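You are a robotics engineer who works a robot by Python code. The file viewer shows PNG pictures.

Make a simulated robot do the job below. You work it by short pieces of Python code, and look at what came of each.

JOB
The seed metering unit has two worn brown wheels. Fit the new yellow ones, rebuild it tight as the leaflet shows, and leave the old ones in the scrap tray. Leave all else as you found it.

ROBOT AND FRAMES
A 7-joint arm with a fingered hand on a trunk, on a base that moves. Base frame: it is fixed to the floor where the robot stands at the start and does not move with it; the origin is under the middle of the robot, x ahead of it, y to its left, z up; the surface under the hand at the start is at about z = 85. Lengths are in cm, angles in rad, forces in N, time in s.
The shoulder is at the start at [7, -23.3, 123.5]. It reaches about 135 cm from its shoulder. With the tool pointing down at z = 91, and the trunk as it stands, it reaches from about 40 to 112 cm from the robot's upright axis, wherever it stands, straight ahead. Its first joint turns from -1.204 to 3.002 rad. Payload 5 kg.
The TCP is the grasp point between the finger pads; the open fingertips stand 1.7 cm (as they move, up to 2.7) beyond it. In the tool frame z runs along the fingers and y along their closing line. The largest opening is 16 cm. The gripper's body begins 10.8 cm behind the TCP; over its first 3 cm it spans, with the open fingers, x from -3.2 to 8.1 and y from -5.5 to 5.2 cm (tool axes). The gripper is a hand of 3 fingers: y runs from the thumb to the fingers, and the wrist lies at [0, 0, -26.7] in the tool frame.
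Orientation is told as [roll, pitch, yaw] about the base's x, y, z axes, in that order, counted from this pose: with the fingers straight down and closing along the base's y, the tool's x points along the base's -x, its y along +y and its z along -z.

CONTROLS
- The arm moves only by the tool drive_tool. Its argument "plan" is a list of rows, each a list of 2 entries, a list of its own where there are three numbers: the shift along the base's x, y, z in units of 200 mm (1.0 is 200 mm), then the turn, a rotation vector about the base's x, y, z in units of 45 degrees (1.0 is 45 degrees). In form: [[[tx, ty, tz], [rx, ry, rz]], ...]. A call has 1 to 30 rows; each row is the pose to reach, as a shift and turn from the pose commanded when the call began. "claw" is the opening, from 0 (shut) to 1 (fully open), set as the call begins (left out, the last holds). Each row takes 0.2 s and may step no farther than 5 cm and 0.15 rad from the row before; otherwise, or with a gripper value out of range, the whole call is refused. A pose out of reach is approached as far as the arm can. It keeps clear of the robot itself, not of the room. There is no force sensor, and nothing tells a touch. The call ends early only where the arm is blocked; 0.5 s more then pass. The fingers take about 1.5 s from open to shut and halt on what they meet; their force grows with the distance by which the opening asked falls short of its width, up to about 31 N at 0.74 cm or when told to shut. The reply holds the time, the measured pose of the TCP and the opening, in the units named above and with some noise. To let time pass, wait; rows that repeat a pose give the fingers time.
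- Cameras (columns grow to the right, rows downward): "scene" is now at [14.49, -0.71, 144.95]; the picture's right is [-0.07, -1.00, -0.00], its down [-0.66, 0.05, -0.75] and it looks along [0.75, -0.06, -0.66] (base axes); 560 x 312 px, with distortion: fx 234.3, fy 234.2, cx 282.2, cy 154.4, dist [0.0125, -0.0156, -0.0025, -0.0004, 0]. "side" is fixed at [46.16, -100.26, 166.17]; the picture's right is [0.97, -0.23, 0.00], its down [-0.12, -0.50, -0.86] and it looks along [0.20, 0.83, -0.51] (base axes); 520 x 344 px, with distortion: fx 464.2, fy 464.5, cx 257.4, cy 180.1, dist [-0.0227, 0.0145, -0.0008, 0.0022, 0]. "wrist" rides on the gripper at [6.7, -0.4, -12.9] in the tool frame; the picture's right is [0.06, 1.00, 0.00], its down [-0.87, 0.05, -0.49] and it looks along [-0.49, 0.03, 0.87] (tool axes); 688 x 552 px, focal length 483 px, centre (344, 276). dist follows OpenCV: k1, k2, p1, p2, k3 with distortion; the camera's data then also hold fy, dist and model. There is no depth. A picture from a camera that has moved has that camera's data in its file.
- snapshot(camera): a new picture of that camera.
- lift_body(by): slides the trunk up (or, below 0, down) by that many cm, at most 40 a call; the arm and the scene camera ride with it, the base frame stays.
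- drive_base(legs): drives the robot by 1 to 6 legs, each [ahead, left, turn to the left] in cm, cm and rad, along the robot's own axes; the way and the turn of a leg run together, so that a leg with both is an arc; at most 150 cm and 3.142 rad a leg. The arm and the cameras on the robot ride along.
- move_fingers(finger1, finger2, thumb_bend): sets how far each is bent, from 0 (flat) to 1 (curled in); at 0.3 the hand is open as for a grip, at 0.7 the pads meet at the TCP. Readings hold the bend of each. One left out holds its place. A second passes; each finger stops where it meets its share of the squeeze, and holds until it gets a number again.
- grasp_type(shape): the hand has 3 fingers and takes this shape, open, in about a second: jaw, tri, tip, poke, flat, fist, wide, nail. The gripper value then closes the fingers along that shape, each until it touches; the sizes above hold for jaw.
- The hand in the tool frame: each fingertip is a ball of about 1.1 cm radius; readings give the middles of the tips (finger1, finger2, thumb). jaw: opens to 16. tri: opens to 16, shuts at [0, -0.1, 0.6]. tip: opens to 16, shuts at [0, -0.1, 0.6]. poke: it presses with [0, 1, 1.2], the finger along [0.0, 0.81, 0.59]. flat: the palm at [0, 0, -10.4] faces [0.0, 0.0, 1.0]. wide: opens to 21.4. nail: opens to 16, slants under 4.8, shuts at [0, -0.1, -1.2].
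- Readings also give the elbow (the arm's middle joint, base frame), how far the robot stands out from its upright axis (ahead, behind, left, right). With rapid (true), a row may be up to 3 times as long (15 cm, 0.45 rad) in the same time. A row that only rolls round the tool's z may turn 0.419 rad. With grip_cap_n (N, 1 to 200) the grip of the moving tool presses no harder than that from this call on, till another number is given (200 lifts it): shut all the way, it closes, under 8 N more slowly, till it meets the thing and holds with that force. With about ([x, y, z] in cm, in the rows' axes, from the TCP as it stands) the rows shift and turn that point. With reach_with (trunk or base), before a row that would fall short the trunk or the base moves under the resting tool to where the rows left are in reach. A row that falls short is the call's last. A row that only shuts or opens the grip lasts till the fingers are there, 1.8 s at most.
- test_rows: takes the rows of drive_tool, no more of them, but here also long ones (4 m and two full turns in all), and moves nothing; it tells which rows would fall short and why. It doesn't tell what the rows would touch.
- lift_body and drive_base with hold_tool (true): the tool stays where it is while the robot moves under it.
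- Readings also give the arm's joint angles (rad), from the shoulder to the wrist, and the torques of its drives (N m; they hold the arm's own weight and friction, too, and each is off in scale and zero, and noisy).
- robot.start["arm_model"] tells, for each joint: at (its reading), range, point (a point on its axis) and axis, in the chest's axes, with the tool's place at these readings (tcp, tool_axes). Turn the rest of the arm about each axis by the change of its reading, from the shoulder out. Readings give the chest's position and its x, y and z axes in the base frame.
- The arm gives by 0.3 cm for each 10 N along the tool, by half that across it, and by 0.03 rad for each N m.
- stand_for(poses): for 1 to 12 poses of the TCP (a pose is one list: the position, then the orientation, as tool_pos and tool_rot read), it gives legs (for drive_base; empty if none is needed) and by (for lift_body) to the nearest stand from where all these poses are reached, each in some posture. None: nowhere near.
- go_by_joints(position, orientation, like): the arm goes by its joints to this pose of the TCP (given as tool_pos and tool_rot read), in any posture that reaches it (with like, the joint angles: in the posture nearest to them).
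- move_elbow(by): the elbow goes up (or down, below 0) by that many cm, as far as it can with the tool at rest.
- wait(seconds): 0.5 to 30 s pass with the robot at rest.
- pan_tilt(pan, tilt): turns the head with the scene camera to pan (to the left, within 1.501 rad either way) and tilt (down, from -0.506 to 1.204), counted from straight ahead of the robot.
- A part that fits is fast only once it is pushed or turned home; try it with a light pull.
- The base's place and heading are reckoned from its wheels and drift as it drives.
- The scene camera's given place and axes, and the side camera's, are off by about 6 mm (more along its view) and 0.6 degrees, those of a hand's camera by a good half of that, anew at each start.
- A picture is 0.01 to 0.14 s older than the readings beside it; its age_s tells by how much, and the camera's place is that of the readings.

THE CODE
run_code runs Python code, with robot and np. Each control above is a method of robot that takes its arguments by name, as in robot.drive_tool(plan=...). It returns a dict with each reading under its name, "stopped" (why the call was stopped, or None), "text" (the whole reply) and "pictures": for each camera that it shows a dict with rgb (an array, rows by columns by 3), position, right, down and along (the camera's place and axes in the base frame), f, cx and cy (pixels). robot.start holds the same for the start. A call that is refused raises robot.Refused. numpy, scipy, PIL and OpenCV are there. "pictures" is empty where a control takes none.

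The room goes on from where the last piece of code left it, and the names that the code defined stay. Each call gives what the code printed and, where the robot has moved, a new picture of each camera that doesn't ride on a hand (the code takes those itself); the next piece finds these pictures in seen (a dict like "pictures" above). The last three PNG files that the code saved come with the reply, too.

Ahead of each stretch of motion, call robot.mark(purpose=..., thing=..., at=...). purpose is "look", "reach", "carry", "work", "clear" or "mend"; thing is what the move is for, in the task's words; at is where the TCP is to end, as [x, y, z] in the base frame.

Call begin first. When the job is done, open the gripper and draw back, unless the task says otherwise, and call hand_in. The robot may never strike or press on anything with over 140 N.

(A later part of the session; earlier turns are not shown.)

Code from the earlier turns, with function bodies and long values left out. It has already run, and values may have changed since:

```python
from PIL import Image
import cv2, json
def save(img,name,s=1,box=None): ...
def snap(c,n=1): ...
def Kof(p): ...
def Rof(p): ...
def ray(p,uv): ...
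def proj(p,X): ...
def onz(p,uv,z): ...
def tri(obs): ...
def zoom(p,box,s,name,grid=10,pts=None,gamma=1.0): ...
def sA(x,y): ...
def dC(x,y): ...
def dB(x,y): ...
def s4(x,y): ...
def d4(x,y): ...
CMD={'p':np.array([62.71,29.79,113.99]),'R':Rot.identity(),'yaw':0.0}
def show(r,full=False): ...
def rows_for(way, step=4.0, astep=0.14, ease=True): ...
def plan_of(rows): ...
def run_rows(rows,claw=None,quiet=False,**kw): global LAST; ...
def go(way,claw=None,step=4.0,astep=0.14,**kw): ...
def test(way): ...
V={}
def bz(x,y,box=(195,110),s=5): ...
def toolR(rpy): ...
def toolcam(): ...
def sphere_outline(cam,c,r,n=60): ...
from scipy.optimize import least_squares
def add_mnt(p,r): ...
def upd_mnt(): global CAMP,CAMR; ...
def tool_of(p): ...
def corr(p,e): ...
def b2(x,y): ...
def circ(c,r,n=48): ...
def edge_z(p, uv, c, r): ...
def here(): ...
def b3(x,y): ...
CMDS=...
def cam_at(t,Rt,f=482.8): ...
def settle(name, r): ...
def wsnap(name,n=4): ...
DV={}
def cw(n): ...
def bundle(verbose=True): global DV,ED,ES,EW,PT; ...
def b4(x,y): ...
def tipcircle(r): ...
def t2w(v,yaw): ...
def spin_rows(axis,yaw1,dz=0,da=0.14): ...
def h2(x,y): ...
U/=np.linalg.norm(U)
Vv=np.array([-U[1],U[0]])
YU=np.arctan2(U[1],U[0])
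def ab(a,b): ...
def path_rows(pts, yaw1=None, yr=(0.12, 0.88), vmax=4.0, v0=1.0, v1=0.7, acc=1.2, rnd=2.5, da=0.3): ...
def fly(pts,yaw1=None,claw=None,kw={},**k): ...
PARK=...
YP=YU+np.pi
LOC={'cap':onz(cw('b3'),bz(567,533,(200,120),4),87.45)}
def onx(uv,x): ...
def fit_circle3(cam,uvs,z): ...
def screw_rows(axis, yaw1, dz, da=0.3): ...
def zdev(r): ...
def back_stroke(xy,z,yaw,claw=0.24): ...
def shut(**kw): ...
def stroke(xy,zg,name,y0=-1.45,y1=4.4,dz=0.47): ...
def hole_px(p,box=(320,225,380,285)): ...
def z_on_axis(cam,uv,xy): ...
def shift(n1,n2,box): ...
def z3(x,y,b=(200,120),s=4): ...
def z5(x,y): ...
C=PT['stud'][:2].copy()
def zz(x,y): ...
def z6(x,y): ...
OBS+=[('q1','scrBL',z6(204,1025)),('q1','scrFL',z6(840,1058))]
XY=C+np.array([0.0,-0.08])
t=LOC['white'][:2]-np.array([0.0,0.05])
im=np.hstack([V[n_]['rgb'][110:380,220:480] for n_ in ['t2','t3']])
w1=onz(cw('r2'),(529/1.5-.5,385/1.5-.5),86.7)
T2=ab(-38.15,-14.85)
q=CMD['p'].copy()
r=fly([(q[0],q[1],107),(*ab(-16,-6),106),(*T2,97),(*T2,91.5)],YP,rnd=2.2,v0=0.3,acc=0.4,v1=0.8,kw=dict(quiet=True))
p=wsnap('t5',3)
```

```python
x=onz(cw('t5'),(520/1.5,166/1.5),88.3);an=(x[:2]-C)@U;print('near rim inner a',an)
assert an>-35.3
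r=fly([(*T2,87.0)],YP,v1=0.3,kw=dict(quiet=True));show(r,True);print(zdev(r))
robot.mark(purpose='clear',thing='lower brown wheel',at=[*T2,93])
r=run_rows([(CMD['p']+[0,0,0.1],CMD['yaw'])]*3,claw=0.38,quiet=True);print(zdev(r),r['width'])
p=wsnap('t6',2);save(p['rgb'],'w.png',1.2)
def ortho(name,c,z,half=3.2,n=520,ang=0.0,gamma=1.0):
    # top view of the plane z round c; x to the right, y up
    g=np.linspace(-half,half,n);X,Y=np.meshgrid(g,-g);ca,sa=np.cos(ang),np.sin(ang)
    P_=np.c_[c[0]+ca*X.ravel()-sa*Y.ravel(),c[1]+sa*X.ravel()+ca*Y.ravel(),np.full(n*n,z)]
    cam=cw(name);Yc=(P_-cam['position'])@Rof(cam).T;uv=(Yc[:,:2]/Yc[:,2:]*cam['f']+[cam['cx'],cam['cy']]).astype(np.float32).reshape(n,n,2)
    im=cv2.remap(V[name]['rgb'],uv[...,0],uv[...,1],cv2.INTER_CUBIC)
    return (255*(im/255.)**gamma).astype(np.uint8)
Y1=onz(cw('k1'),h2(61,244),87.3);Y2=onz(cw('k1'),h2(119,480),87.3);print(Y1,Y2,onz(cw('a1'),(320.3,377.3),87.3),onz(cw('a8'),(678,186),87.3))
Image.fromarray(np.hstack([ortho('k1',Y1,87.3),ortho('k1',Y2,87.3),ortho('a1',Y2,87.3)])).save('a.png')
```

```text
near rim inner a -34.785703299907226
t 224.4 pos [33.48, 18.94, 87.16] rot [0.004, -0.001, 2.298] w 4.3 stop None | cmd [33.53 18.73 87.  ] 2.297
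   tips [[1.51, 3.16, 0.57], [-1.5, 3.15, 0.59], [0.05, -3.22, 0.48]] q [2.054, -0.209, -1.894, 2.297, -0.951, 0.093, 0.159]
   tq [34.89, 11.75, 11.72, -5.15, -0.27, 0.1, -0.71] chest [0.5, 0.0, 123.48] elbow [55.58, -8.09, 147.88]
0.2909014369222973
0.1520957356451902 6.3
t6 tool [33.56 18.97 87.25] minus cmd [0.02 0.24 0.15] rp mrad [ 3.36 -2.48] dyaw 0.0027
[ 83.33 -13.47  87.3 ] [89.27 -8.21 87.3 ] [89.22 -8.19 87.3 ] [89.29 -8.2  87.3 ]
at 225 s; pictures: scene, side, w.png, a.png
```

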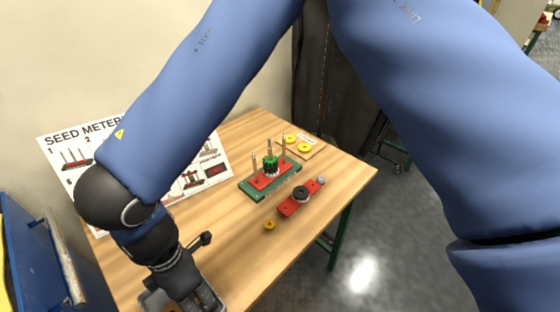

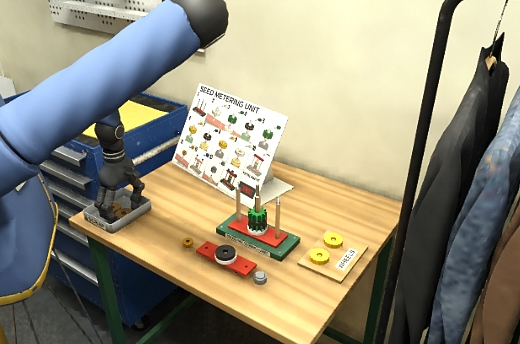

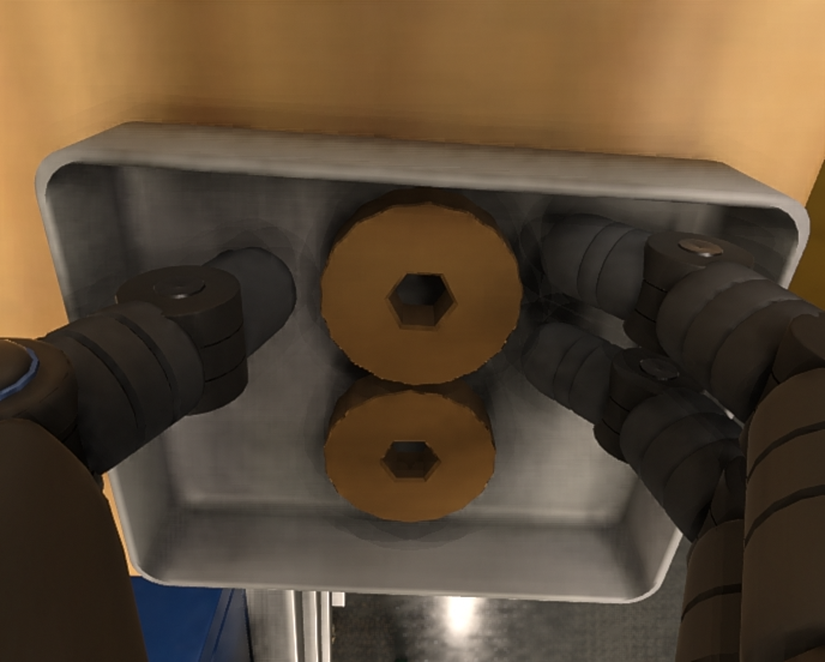

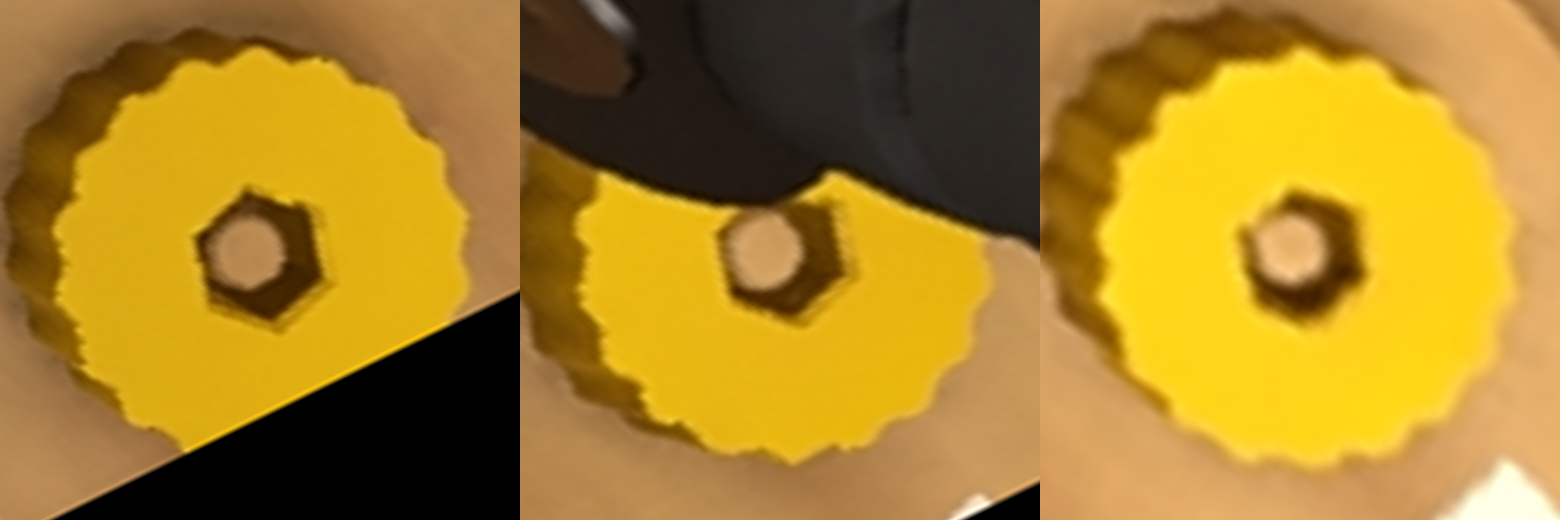

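```python
q=CMD['p'].copy();Y60=YP-np.pi/3
robot.mark(purpose='reach',thing='first yellow wheel',at=[*Y1[:2],87.85])
t=Y1[:2]-np.array([0,0.1])
r=fly([(q[0],q[1],96),(*ab(-14,-14),100),(*ab(12,-12),100),(*t,97),(*t,91)],Y60,yr=(0.15,0.9),rnd=5,da=0.148,kw=dict(quiet=True));show(r,True)
p=wsnap('u1',4);save(p['rgb'],'w.png',2)
```

```text
t 230.9 pos [83.39, -13.9, 90.92] rot [0.0, -0.004, 1.251] w 6.09 stop None | cmd [ 83.33 -13.57  91.  ] 1.249
   tips [[1.52, 4.12, 0.59], [-1.41, 4.09, 0.54], [0.01, -4.24, 0.46]] q [2.0, 0.419, -2.197, 1.634, -1.103, 0.36, -0.073]
   tq [53.49, -0.24, 13.19, -7.87, -0.22, -0.03, -0.97] chest [0.62, -0.36, 123.57] elbow [55.76, -43.41, 143.56]
u1 tool [ 83.42 -13.84  90.99] minus cmd [ 0.09 -0.27 -0.01] rp mrad [ 1.03 -3.57] dyaw 0.0022
at 231 s; pictures: scene, side, w.png
```

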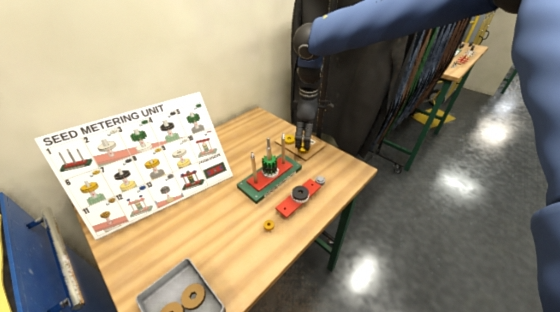

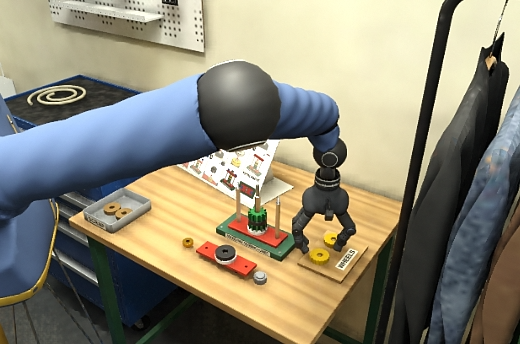

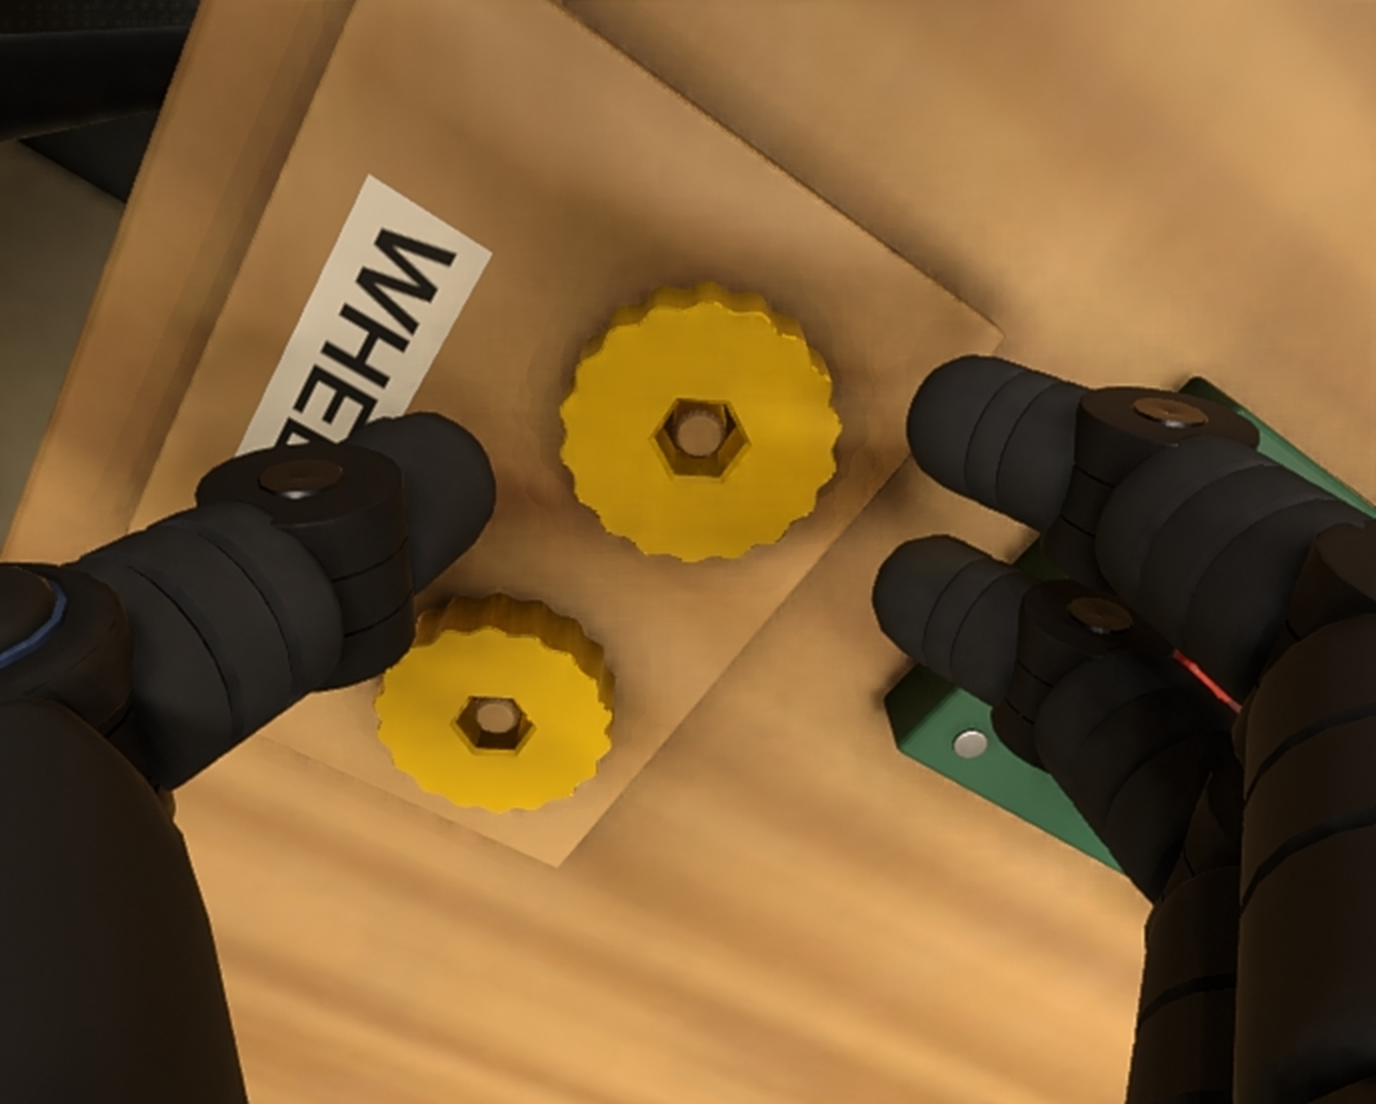

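```python
OBS+=[('u1','y1',h2(699,440)),('u1','y2',h2(493,724)),('k1','y2',h2(119,480)),('a1','y2',(320.3,377.3)),('u1','scrBR',h2(969,743)),('u1','boardB',h2(557,867)),('a1','boardB',h2(744,702)),('c1','boardB',h2(1152,326)),('u1','boardF',h2(1005,335)),('k1','boardF',h2(189,89)),('a5','boardF',h2(195,352))]
bundle(False)
for k in['y1','y2','boardB','boardF','board2','stud']: print(k,PT[k])
print(DV['u1'])
C=PT['stud'][:2].copy()
tool_true=V['u1']['t']+Rof(V['u1']).T@DV['u1'][:3];dev=tool_true-CMD['p'];print(dev)
```

```text
y1 [ 83.32 -13.48  87.29]
y2 [89.27 -8.22 87.35]
boardB [89.99 -2.26 85.93]
boardF [ 77.35 -13.46  85.83]
board2 [ 85.68 -22.71  85.91]
stud [ 69.97   0.05 102.67]
[ 0.03  0.02  0.03  0.   -0.   -0.  ]
[ 0.07 -0.23 -0.03]
at 231 s; pictures: none, as the robot has not moved
```

```python
t=PT['y1'][:2]-dev[:2]
r=fly([(*t,87.72)],Y60,v1=0.35,kw=dict(quiet=True));print(r['tool_pos'],zdev(r))
r=run_rows([(CMD['p'].copy(),CMD['yaw'])]*5,claw=0.0,quiet=True,grip_cap_n=15);show(r,True);print(tipcircle(r))
p=wsnap('u2',3)
robot.mark(purpose='carry',thing='first yellow wheel',at=[*C,96.2])
if tipcircle(r)[1]<3.65:
    q=CMD['p'].copy()
    r=run_rows([(q+[0,0,z],CMD['yaw']) for z in(0.3,0.9,1.8,3)],quiet=True);show(r,True);print(tipcircle(r))
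p=wsnap('u3',3)
im=np.hstack([V[n_]['rgb'][110:380,220:480] for n_ in ['u2','u3']])
zoom(im,(0,0,520,270),2.9,'a.png',grid=20,gamma=0.8)
```

```text
[83.29, -13.38, 87.89] 0.22215234098999304
t 233.2 pos [83.35, -13.28, 87.74] rot [0.002, -0.002, 1.251] w 4.52 stop None | cmd [ 83.25 -13.26  87.72] 1.249
   tips [[1.46, 3.35, 0.67], [-1.58, 3.2, 0.48], [-0.04, -3.33, 0.53]] q [1.958, 0.412, -2.199, 1.627, -1.086, 0.325, -0.066]
   tq [54.57, 0.39, 14.8, -7.51, -0.14, 0.2, -0.79] chest [0.64, -0.35, 123.57] elbow [56.67, -43.24, 141.27]
(array([0.09, 0.15]), np.float64(3.4808515043645505))
u2 tool [ 83.3  -13.28  87.86] minus cmd [ 0.05 -0.03  0.14] rp mrad [ 3.64 -2.55] dyaw 0.0012
t 234.4 pos [83.37, -13.3, 90.87] rot [0.0, -0.004, 1.251] w 4.47 stop None | cmd [ 83.25 -13.26  90.72] 1.249
   tips [[1.46, 3.35, 0.67], [-1.58, 3.2, 0.48], [-0.04, -3.33, 0.53]] q [1.99, 0.417, -2.182, 1.634, -1.114, 0.351, -0.07]
   tq [56.15, -0.3, 16.07, -9.6, -0.04, -0.01, -1.01] chest [0.59, -0.35, 123.57] elbow [55.88, -43.25, 142.84]
(array([0.09, 0.15]), np.float64(3.4808515043645505))
u3 tool [ 83.36 -13.2   90.91] minus cmd [0.11 0.05 0.19] rp mrad [ 1.5  -4.65] dyaw 0.0017
at 234 s; pictures: scene, side, a.png
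```

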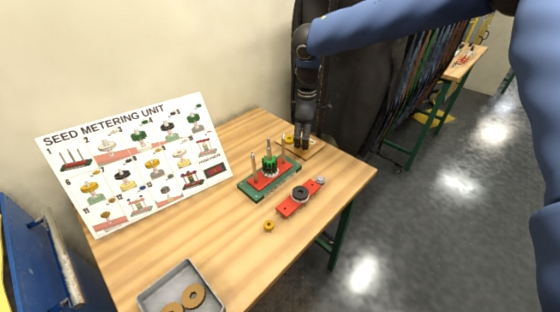

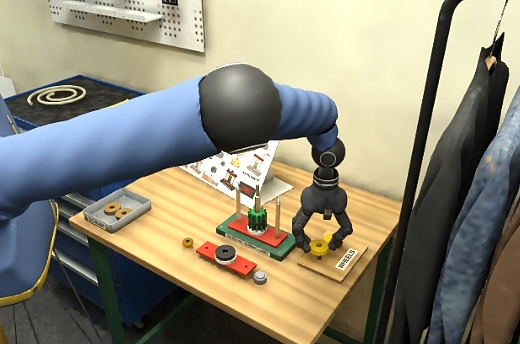

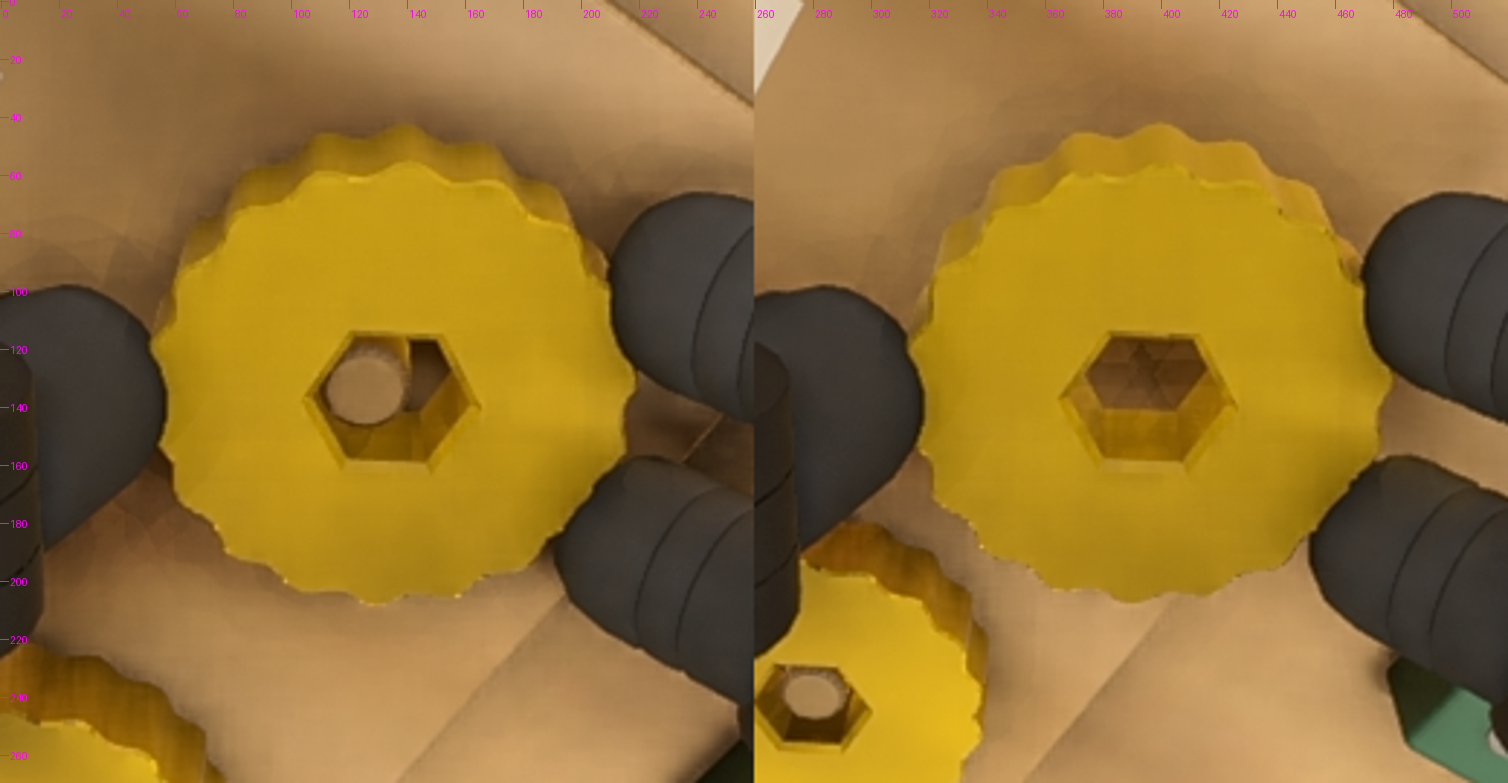

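```python
def tcam(): return corr(toolcam(),EW)
def in_tool(uv,z):
    o,v=ray(tcam(),uv);return o+v*(z-o[2])/v[2]
def hex_in_tool(uvs,z):
    X=np.array([in_tool(uv,z)[:2] for uv in uvs]);c=X.mean(0);d=X-c
    a=np.angle(np.sum(np.exp(6j*(np.arctan2(d[:,1],d[:,0])-np.pi/2))))/6
    return c,a,np.linalg.norm(d,axis=1)
def zr(x,y): return (220+x/2.9-260-.5,110+y/2.9-.5)
def zl(x,y): return (220+x/2.9-.5,110+y/2.9-.5)
hc,ha,hr=hex_in_tool([zr(*a) for a in[(1059,398),(1107,331),(1198,333),(1239,407),(1188,473),(1098,471)]],0.55);print(hc,np.degrees(ha),hr)
# the shaft's hex as seen in t3 (tool yaw YP), for the angle
hs=[zr(*a) for a in[(1040,610),(1094,541),(1193,545),(1233,622)]]
X=np.array([onz(cw('t3'),uv,99.0)[:2] for uv in hs]);print(np.degrees(np.arctan2(*(X[3]-X[0])[::-1])),np.degrees(np.arctan2(*(X[2]-X[1])[::-1])),'v+180',np.degrees(YU)-90,(X[0]+X[3])/2,np.linalg.norm(X[0]-X[3]))
# tool frame is mirrored as seen from above: a turn of +ha in (x,y) of the tool is -ha about z
yawI=YP+ha
t=C-t2w(hc,yawI)-np.array([0.0,0.1]);print(t,yawI)
q=CMD['p'].copy()
r=fly([(q[0],q[1],107.5),(*t,108),(*t,105.2)],yawI,yr=(0.25,0.85),rnd=5,da=0.148,v1=0.5,kw=dict(quiet=True));show(r,True)
p=wsnap('u4',3);save(p['rgb'],'w.png',2)
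```

```text
[0.09 0.29] -0.9022120908962225 [0.94 0.93 0.95 0.96 0.95 0.97]
-139.02996030558623 -137.42886767878937 v+180 -138.41374414493603 [69.93  0.01] 1.5826324406550816
[70.13  0.21] 2.280866843505091
t 237.5 pos [70.26, 0.18, 105.3] rot [0.001, 0.0, 2.28] w 4.51 stop None | cmd [ 70.13   0.21 105.2 ] 2.281
   tips [[1.46, 3.35, 0.67], [-1.58, 3.2, 0.48], [0.03, -3.2, 0.44]] q [2.241, 0.293, -2.098, 1.887, -1.082, 0.51, -0.731]
   tq [48.04, 2.43, 14.69, -11.3, -0.23, -0.13, -1.05] chest [0.51, -0.36, 123.48] elbow [50.93, -36.31, 155.94]
u4 tool [ 70.25   0.21 105.34] minus cmd [ 0.12 -0.    0.14] rp mrad [0.88 0.45] dyaw -0.0005
at 237 s; pictures: scene, side, w.png
```

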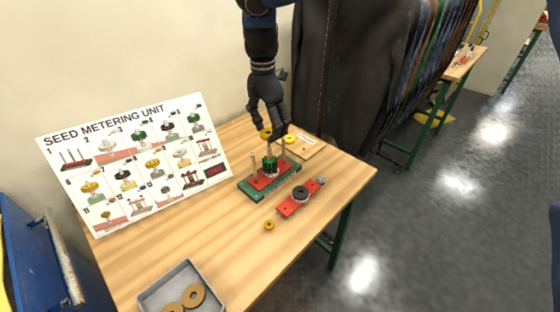

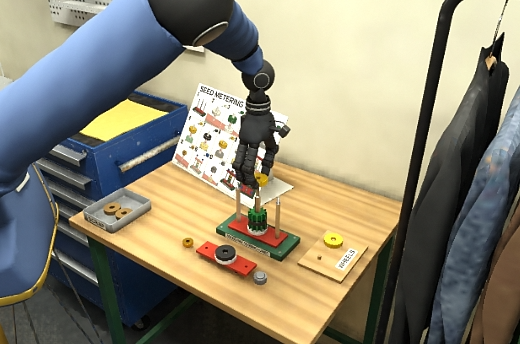

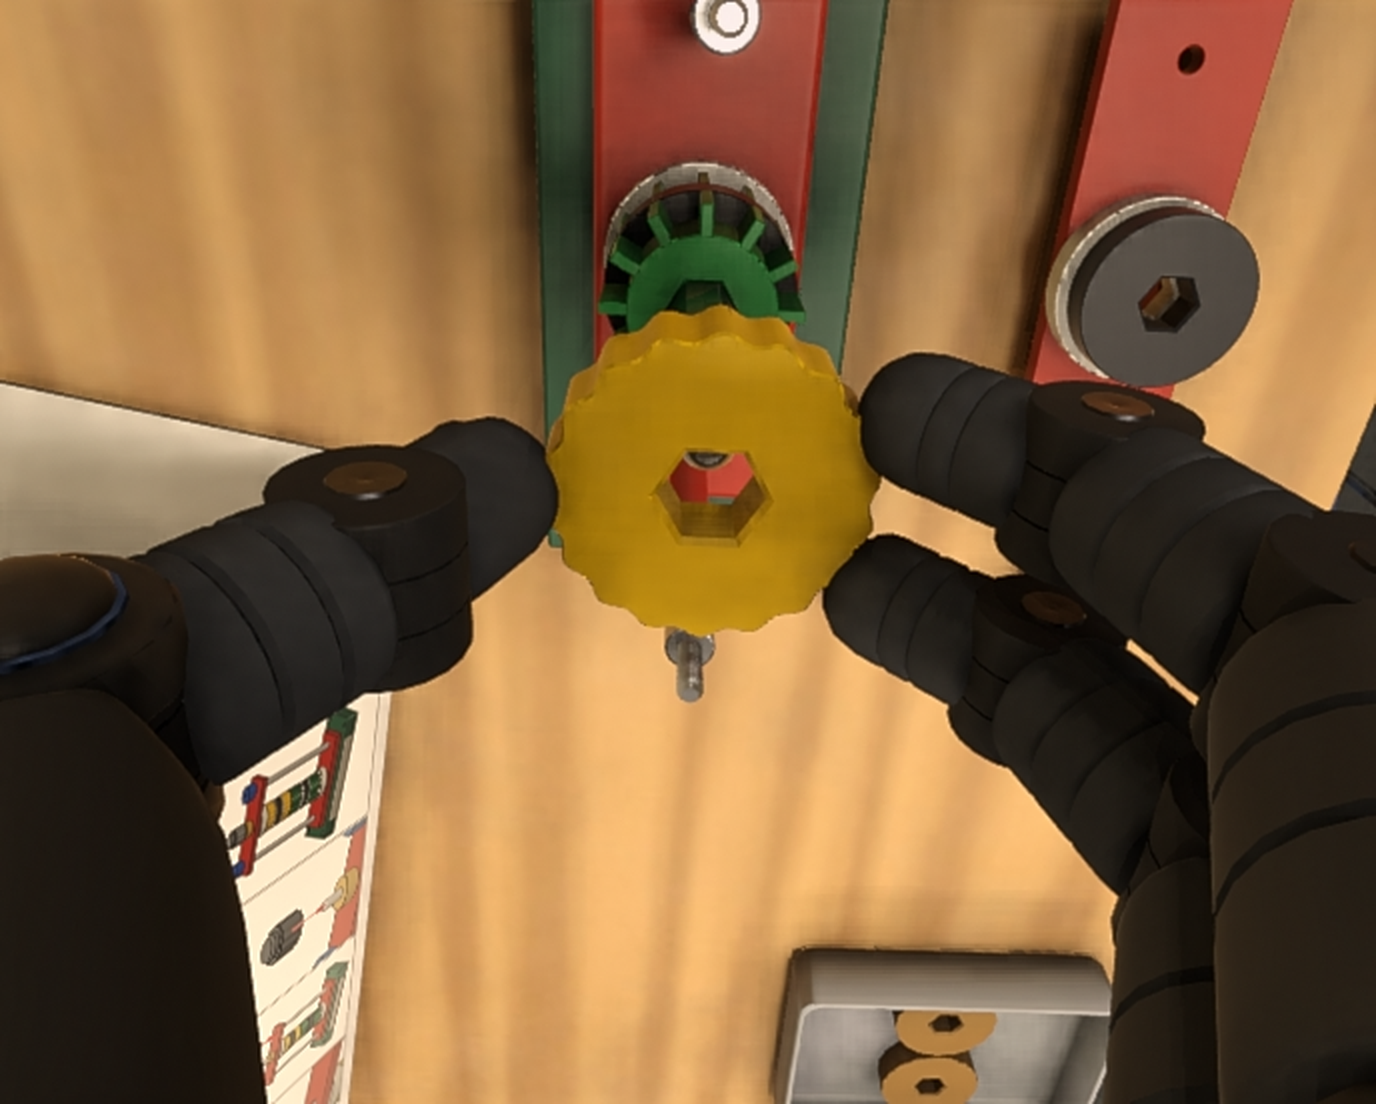

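```python
def locate(name,obs,verbose=True):
    # true tool pose of a view from known points
    base=corr(V[name],EW)
    X=np.array([PT[k] if isinstance(k,str) else k for k,uv in obs]);uv=np.array([u for k,u in obs])
    s=least_squares(lambda d:np.r_[((proj(corr(base,d),X)-uv)/0.6).ravel(),d/[.06,.06,.06,.0012,.0012,.0012]],np.zeros(6))
    DV[name]=s.x;cam=cw(name);tc=tcam()
    Rt=Rof(cam).T@Rof(tc);t=cam['position']-Rt@tc['position']
    V[name]['T']=t;V[name]['RT']=Rt
    if verbose: print(name,'true',t,'dev',t-CMDS[name],'res',(proj(cam,X)-uv).round(1).tolist())
    return t,Rt
def off_axis(name,hc,z,axis):
    t,Rt=V[name]['T'],V[name]['RT'];return np.array(axis[:2])-(t+Rt@np.array([hc[0],hc[1],z]))[:2]
locate('u4',[('studR',h2(730,17)),('studL',h2(690,692))])
hc2,ha2,_=hex_in_tool([h2(*a) for a in[(651,495),(684,448),(747,449),(775,501),(740,547),(678,545)]],0.55);print(hc2,np.degrees(ha2))
e=off_axis('u4',hc2,1.5,C);print('err',e)
q=CMD['p']+[e[0],e[1],0]
r=fly([(q[0],q[1],104.6),(q[0],q[1],101.9)],yawI,v0=0.5,v1=0.5,vmax=1.0,rnd=0.2,kw=dict(quiet=True));show(r,True)
p=wsnap('u5',3);zoom(p,(260,0,460,450),2.8,'a.png',grid=20,gamma=0.8)
```

```text
u4 true [ 70.16   0.27 105.39] dev [0.03 0.06 0.19] res [[0.2, 0.1], [-0.2, 0.3]]
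[0.09 0.3 ] -0.9512365248085036
err [-0.02  0.05]
t 239.4 pos [70.06, 0.32, 101.96] rot [0.001, 0.0, 2.28] w 4.51 stop None | cmd [ 70.11   0.26 101.9 ] 2.281
   tips [[1.46, 3.35, 0.67], [-1.58, 3.2, 0.48], [0.04, -3.25, 0.36]] q [2.203, 0.288, -2.114, 1.895, -1.059, 0.461, -0.717]
   tq [48.06, 3.48, 15.64, -9.86, -0.44, 0.09, -0.96] chest [0.53, -0.34, 123.44] elbow [52.59, -36.05, 154.01]
u5 tool [ 70.11   0.39 101.97] minus cmd [0.   0.12 0.07] rp mrad [ 1.   -0.26] dyaw -0.0005
at 239 s; pictures: scene, side, a.png
```

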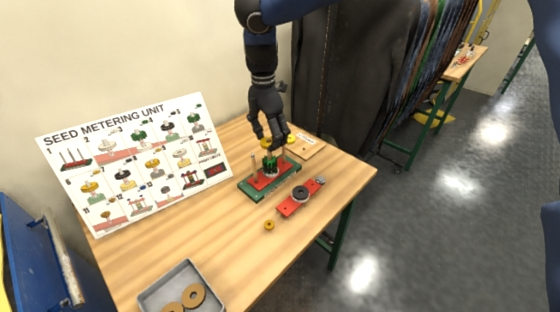

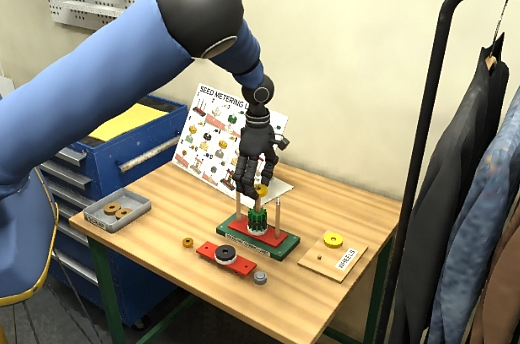

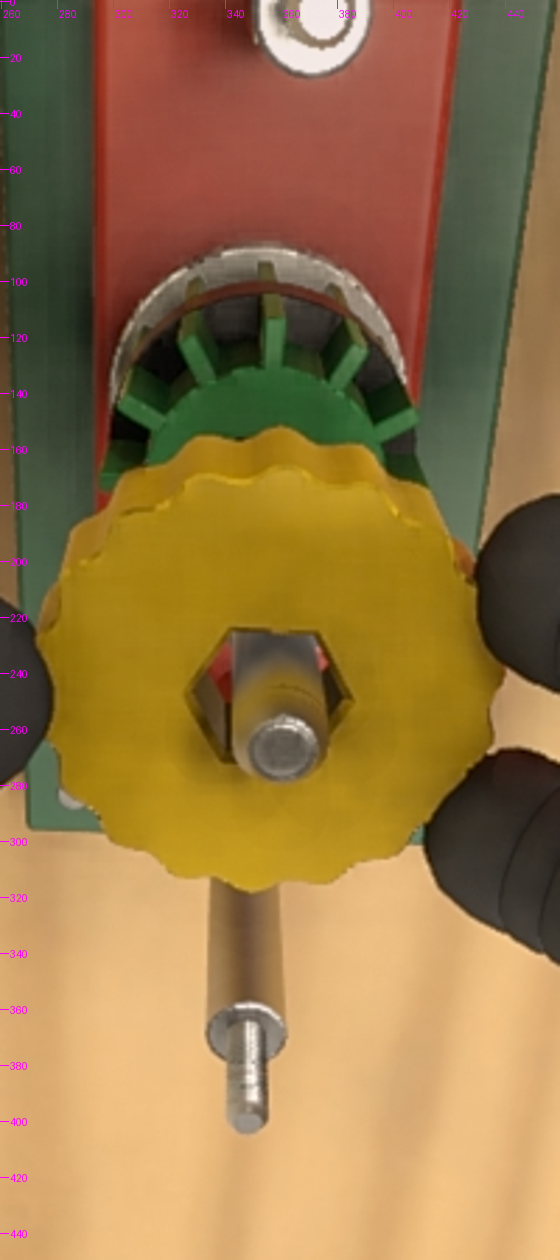

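```python
def z7(x,y): return bz(x,y,(260,0),2.8)
locate('u5',[('stud',z7(283,747)),('studL',z7(246,1121))])
e=off_axis('u5',hc2,1.5,C);print('err',e)
q=CMD['p']+[e[0],e[1],0]
r=run_rows([(np.array([q[0],q[1],z]),yawI) for z in(101.6,101.2,100.8,100.4,100.0)],quiet=True);show(r,True);print(zdev(r))
p=wsnap('u6',3);zoom(p,(240,100,460,450),3,'a.png',grid=20,gamma=0.8)
```

```text
u5 true [ 70.16   0.43 101.96] dev [0.05 0.17 0.06] res [[-0.4, 0.0], [0.2, -0.0]]
err [-0.02 -0.12]
t 240.8 pos [70.11, 0.22, 100.02] rot [0.003, 0.0, 2.28] w 4.51 stop None | cmd [ 70.09   0.15 100.  ] 2.281
   tips [[1.46, 3.35, 0.67], [-1.58, 3.2, 0.48], [-0.02, -3.21, 0.37]] q [2.178, 0.286, -2.119, 1.901, -1.051, 0.433, -0.712]
   tq [49.57, 4.02, 13.74, -9.91, -0.34, -0.46, -0.91] chest [0.52, -0.35, 123.44] elbow [53.15, -35.84, 152.91]
0.03560994642597848
u6 tool [ 70.11   0.26 100.04] minus cmd [0.03 0.12 0.04] rp mrad [ 2.41 -0.04] dyaw -0.001
at 241 s; pictures: scene, side, a.png
```

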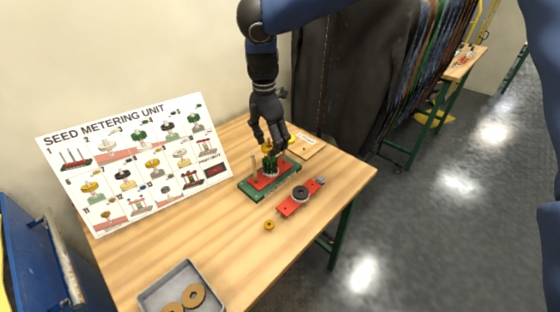

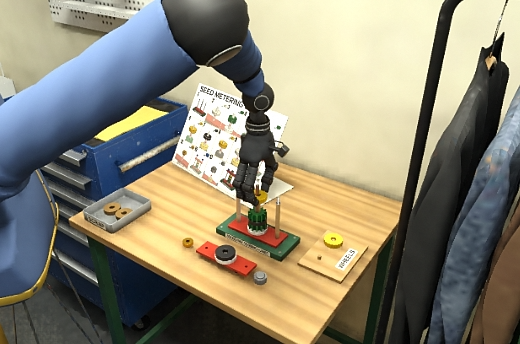

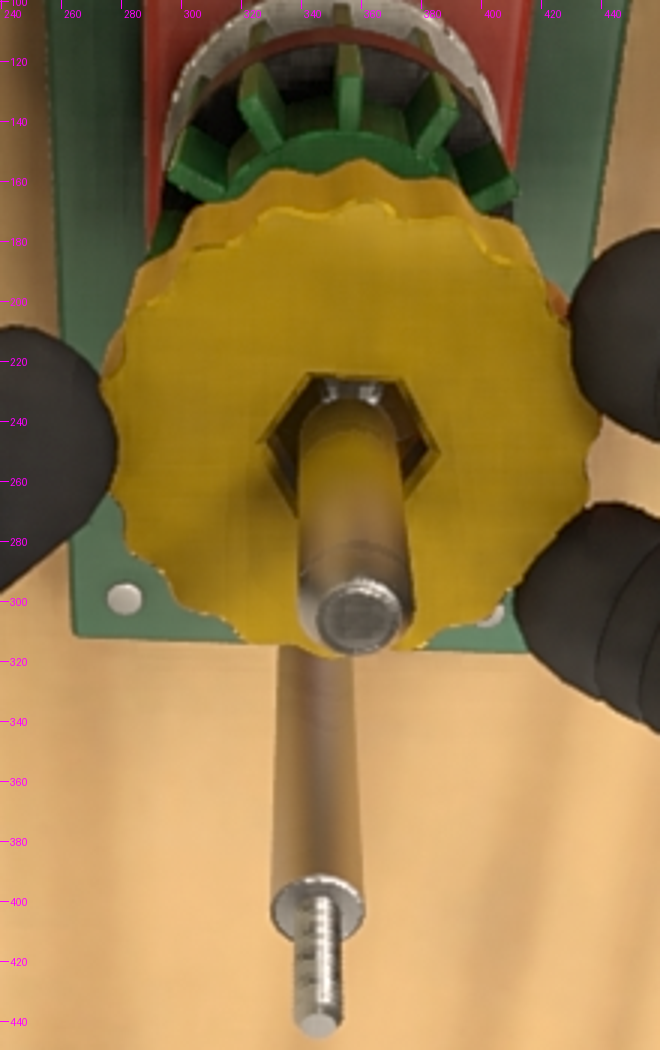

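```python
q=CMD['p'].copy()
r=run_rows([(np.array([q[0],q[1],z]),yawI) for z in(99.4,98.6,97.8,97.1,96.6,96.25,96.0)],quiet=True);show(r,True);print(zdev(r))
p=wsnap('u7',2)
robot.mark(purpose='clear',thing='first yellow wheel',at=[*C,106])
r=run_rows([(CMD['p']+[0,0,0.1],CMD['yaw'])]*3,claw=0.39,quiet=True);print(zdev(r),r['width'])
p=wsnap('u8',2)
im=np.hstack([V[n_]['rgb'][110:380,220:480] for n_ in ['u7','u8']])
zoom(im,(0,0,520,270),2.9,'a.png',grid=20,gamma=0.8)
```

```text
t 242.6 pos [70.08, 0.3, 96.07] rot [0.001, 0.0, 2.282] w 4.49 stop None | cmd [70.09  0.15 96.  ] 2.281
   tips [[1.46, 3.35, 0.67], [-1.58, 3.2, 0.48], [-0.04, -3.31, 0.38]] q [2.133, 0.281, -2.142, 1.908, -1.025, 0.377, -0.703]
   tq [49.55, 4.08, 11.15, -7.97, -1.04, -0.37, -1.0] chest [0.67, -0.34, 123.32] elbow [54.58, -35.89, 150.77]
0.08682499408023148
u7 tool [70.03  0.32 96.09] minus cmd [-0.05  0.17  0.09] rp mrad [ 0.98 -0.25] dyaw 0.0006
0.07076172607121123 6.11
u8 tool [70.13  0.15 96.17] minus cmd [0.04 0.01 0.07] rp mrad [ 1.11 -0.08] dyaw -0.0017
at 244 s; pictures: scene, side, a.png
```

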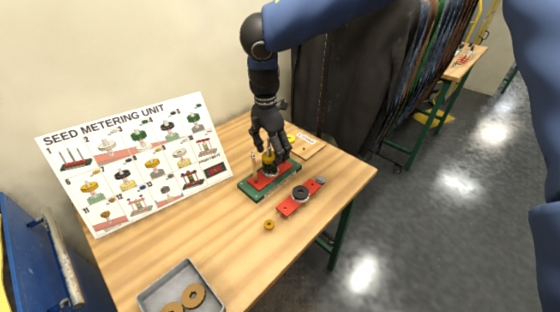

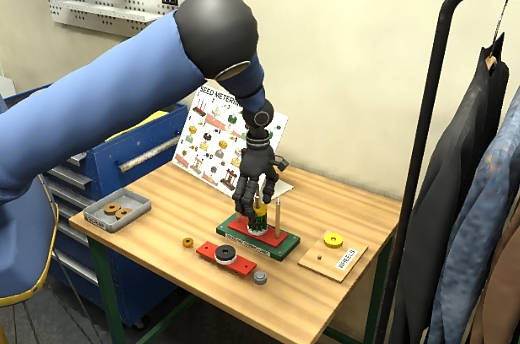

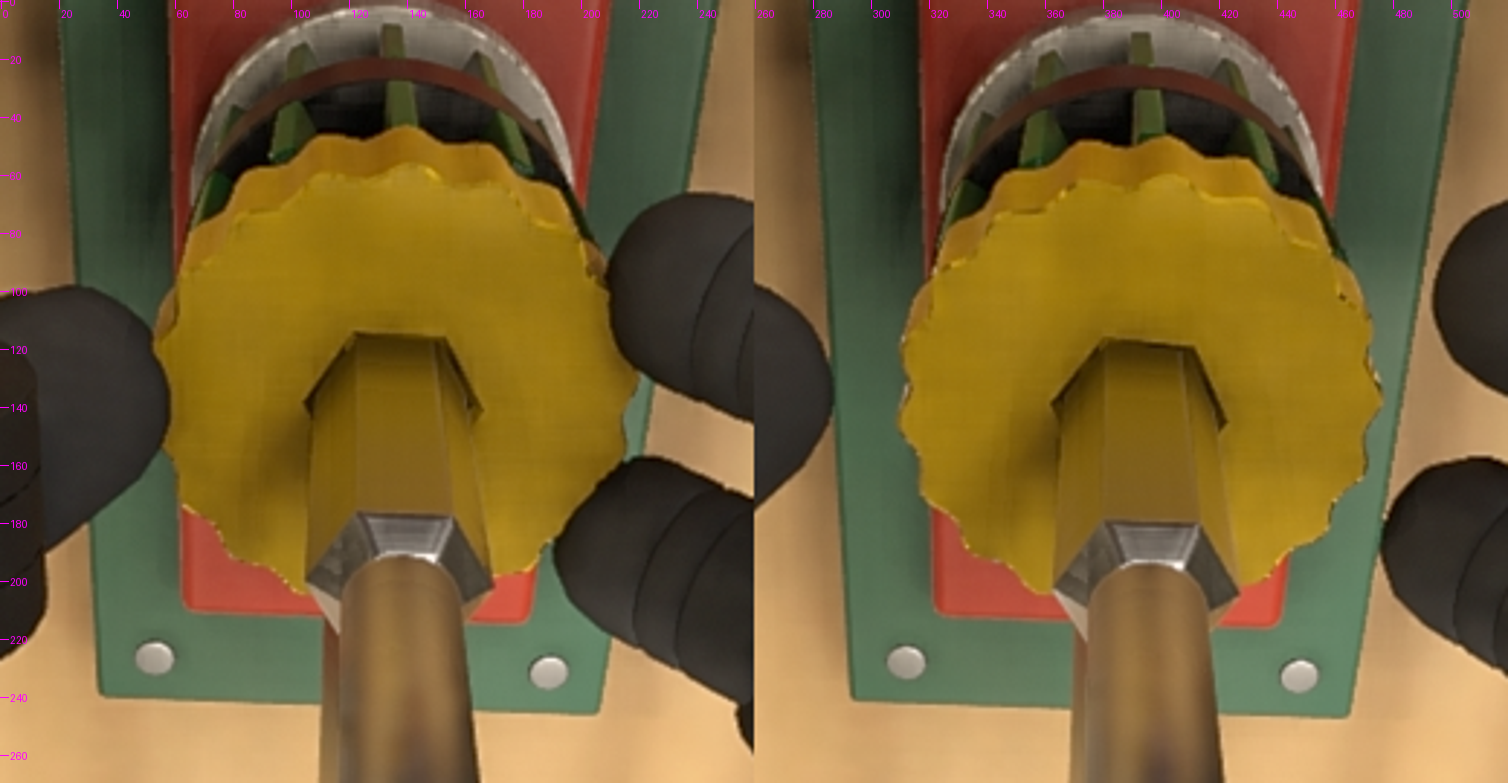

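```python
locate('u8',[('scrBL',zr(905,661)),('scrFL',zr(1299,676))])
print('yellow top',z_on_axis(cw('u8'),zr(1139,416),C),'hex top',z_on_axis(cw('u8'),zr(1146,589),C))
locate('t3',[('scrBL',zr(888,668)),('scrFL',zr(1287,688))])
print('brown top',z_on_axis(cw('t3'),zr(1133,429),C),'hex top',z_on_axis(cw('t3'),zr(1136,616),C))
q=CMD['p'].copy();t=CMDS['t2'][:2].copy()
robot.mark(purpose='reach',thing='black spacer',at=[*t,89.65])
r=fly([(q[0],q[1],107),(*t,105),(*t,89.6)],YP,rnd=2.5,v1=0.4,kw=dict(quiet=True));show(r);print(zdev(r))
r=run_rows([(CMD['p'].copy(),CMD['yaw'])]*5,claw=0.0,quiet=True,grip_cap_n=15);show(r,True);print(tipcircle(r))
p=wsnap('v1',3)
robot.mark(purpose='carry',thing='black spacer',at=[*C,97.1])
q=CMD['p'].copy()
r=run_rows([(q+[0,0,z],CMD['yaw']) for z in(0.3,0.9,1.8,3)],quiet=True);print(tipcircle(r))
p=wsnap('v2',3)
im=np.hstack([V[n_]['rgb'][110:380,220:480] for n_ in ['v1','v2']])
zoom(im,(0,0,520,270),2.9,'a.png',grid=20,gamma=0.55)
```

```text
u8 true [70.13  0.16 96.17] dev [0.04 0.01 0.07] res [[0.1, 0.3], [-0.1, -0.3]]
yellow top 95.69350497610706 hex top 98.96567884769824
t3 true [69.99  0.16 95.71] dev [ 0.03  0.18 -0.04] res [[-0.2, 0.1], [0.1, 0.0]]
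brown top 95.71311441543398 hex top 99.03297533586871
t 246.7 pos [59.11, -9.07, 89.72] rot [0.003, 0.0, 2.296] w 6.13 stop None | cmd [59.26 -8.96 89.6 ] 2.297
   tips [[1.49, 4.28, 0.6], [-1.51, 4.1, 0.57], [0.1, -4.29, 0.6]] q [2.103, 0.449, -2.194, 2.213, -1.004, 0.171, -0.634]
0.13884718591316414
t 248.7 pos [59.14, -9.05, 89.75] rot [0.001, 0.0, 2.296] w 4.48 stop None | cmd [59.26 -8.96 89.6 ] 2.297
   tips [[1.52, 3.15, 0.67], [-1.56, 3.21, 0.53], [0.02, -3.34, 0.33]] q [2.105, 0.449, -2.192, 2.213, -1.004, 0.171, -0.634]
   tq [44.19, 0.01, 13.18, -4.67, -0.28, -0.03, -0.82] chest [0.52, -0.39, 123.27] elbow [53.0, -44.73, 147.71]
(array([-0.08,  0.1 ]), np.float64(3.4429013092768406))
v1 tool [59.21 -8.95 89.77] minus cmd [-0.05  0.01  0.17] rp mrad [ 1.47 -0.36] dyaw 0.0001
(array([-0.08,  0.1 ]), np.float64(3.4429013092768406))
v2 tool [59.3  -8.97 92.73] minus cmd [ 0.04 -0.01  0.13] rp mrad [-0.59  0.51] dyaw 0.0002
at 250 s; pictures: scene, side, a.png
```

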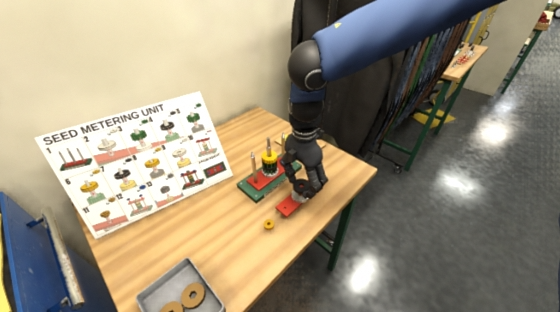

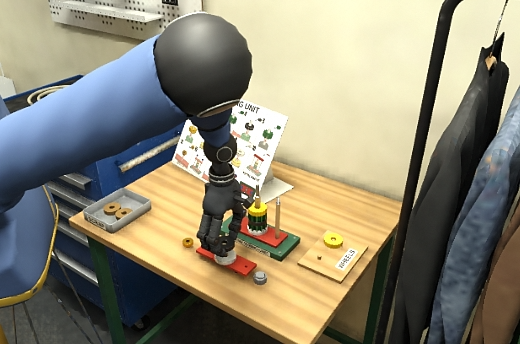

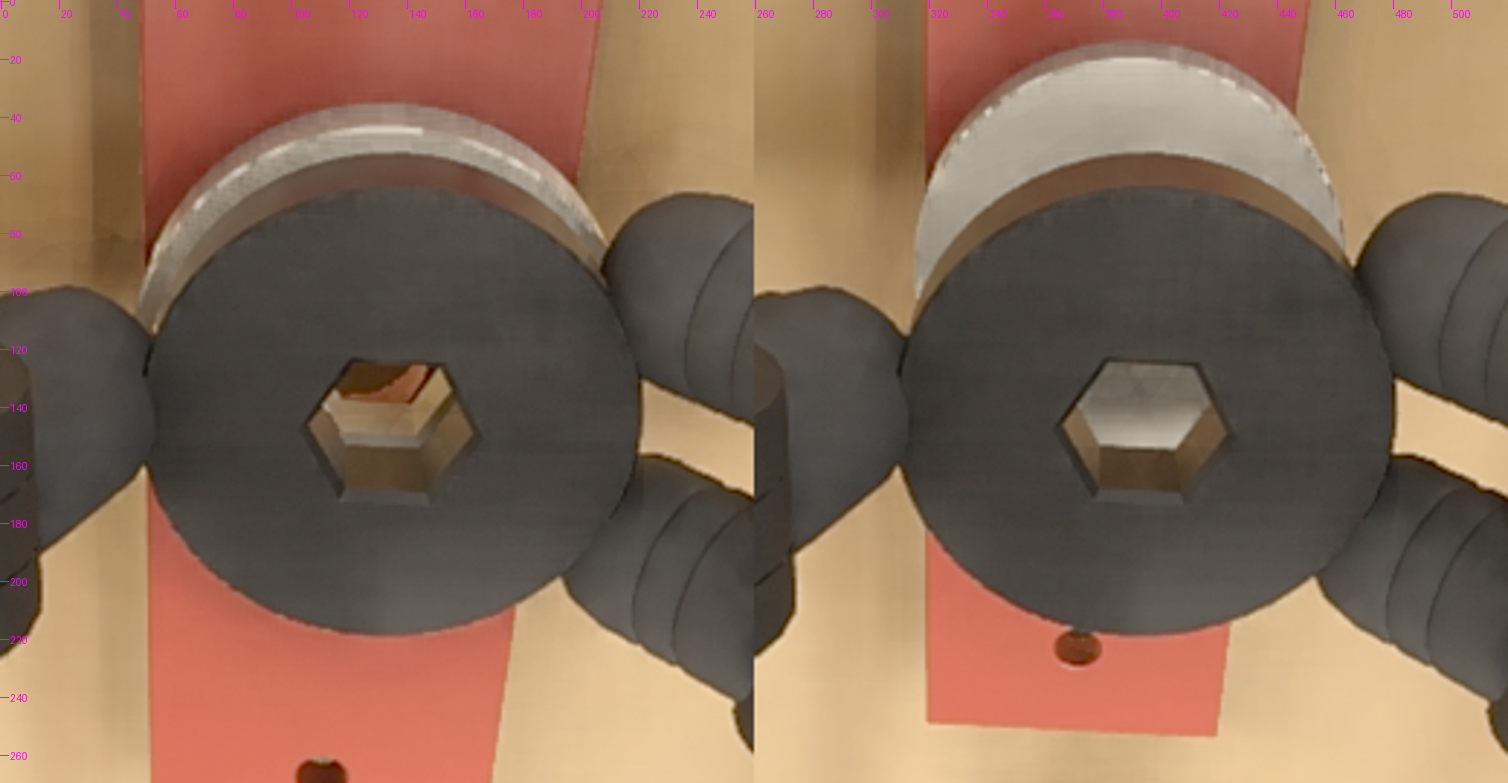

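```python
hc,ha,hr=hex_in_tool([zr(*a) for a in[(1056,427),(1103,357),(1196,360),(1236,435),(1184,506),(1092,502)]],0.3);print(hc,np.degrees(ha),hr)
yawI=YP+ha;t=C-t2w(hc,yawI)-np.array([0.03,0.12])
q=CMD['p'].copy()
rows=path_rows([(q[0],q[1],107),(*t,107.5),(*t,105)],yawI,rnd=4,v0=1.5,v1=0.9,da=0.148)+[(np.array([*t,z]),yawI) for z in(104.4,103.8,103.0,102.2,101.6)]
r=run_rows(rows,quiet=True);show(r,True)
p=wsnap('v3',3);zoom(p,(260,0,460,450),2.8,'a.png',grid=20,gamma=0.6)
```

```text
[-0.12  0.27] -0.519988373449382 [0.93 0.97 0.98 0.96 0.99 1.01]
t 253.0 pos [70.18, -0.06, 101.52] rot [0.0, -0.004, 2.288] w 4.48 stop None | cmd [ 70.22   0.01 101.6 ] 2.288
   tips [[1.52, 3.15, 0.67], [-1.56, 3.21, 0.53], [0.02, -3.34, 0.33]] q [2.199, 0.293, -2.115, 1.899, -1.058, 0.457, -0.73]
   tq [48.98, 2.02, 12.64, -9.04, -0.05, 0.11, -0.97] chest [0.54, -0.22, 123.51] elbow [52.48, -36.6, 153.97]
v3 tool [ 70.21  -0.02 101.57] minus cmd [-0.01 -0.03 -0.03] rp mrad [ 0.47 -3.41] dyaw 0.001
at 253 s; pictures: scene, side, a.png
```

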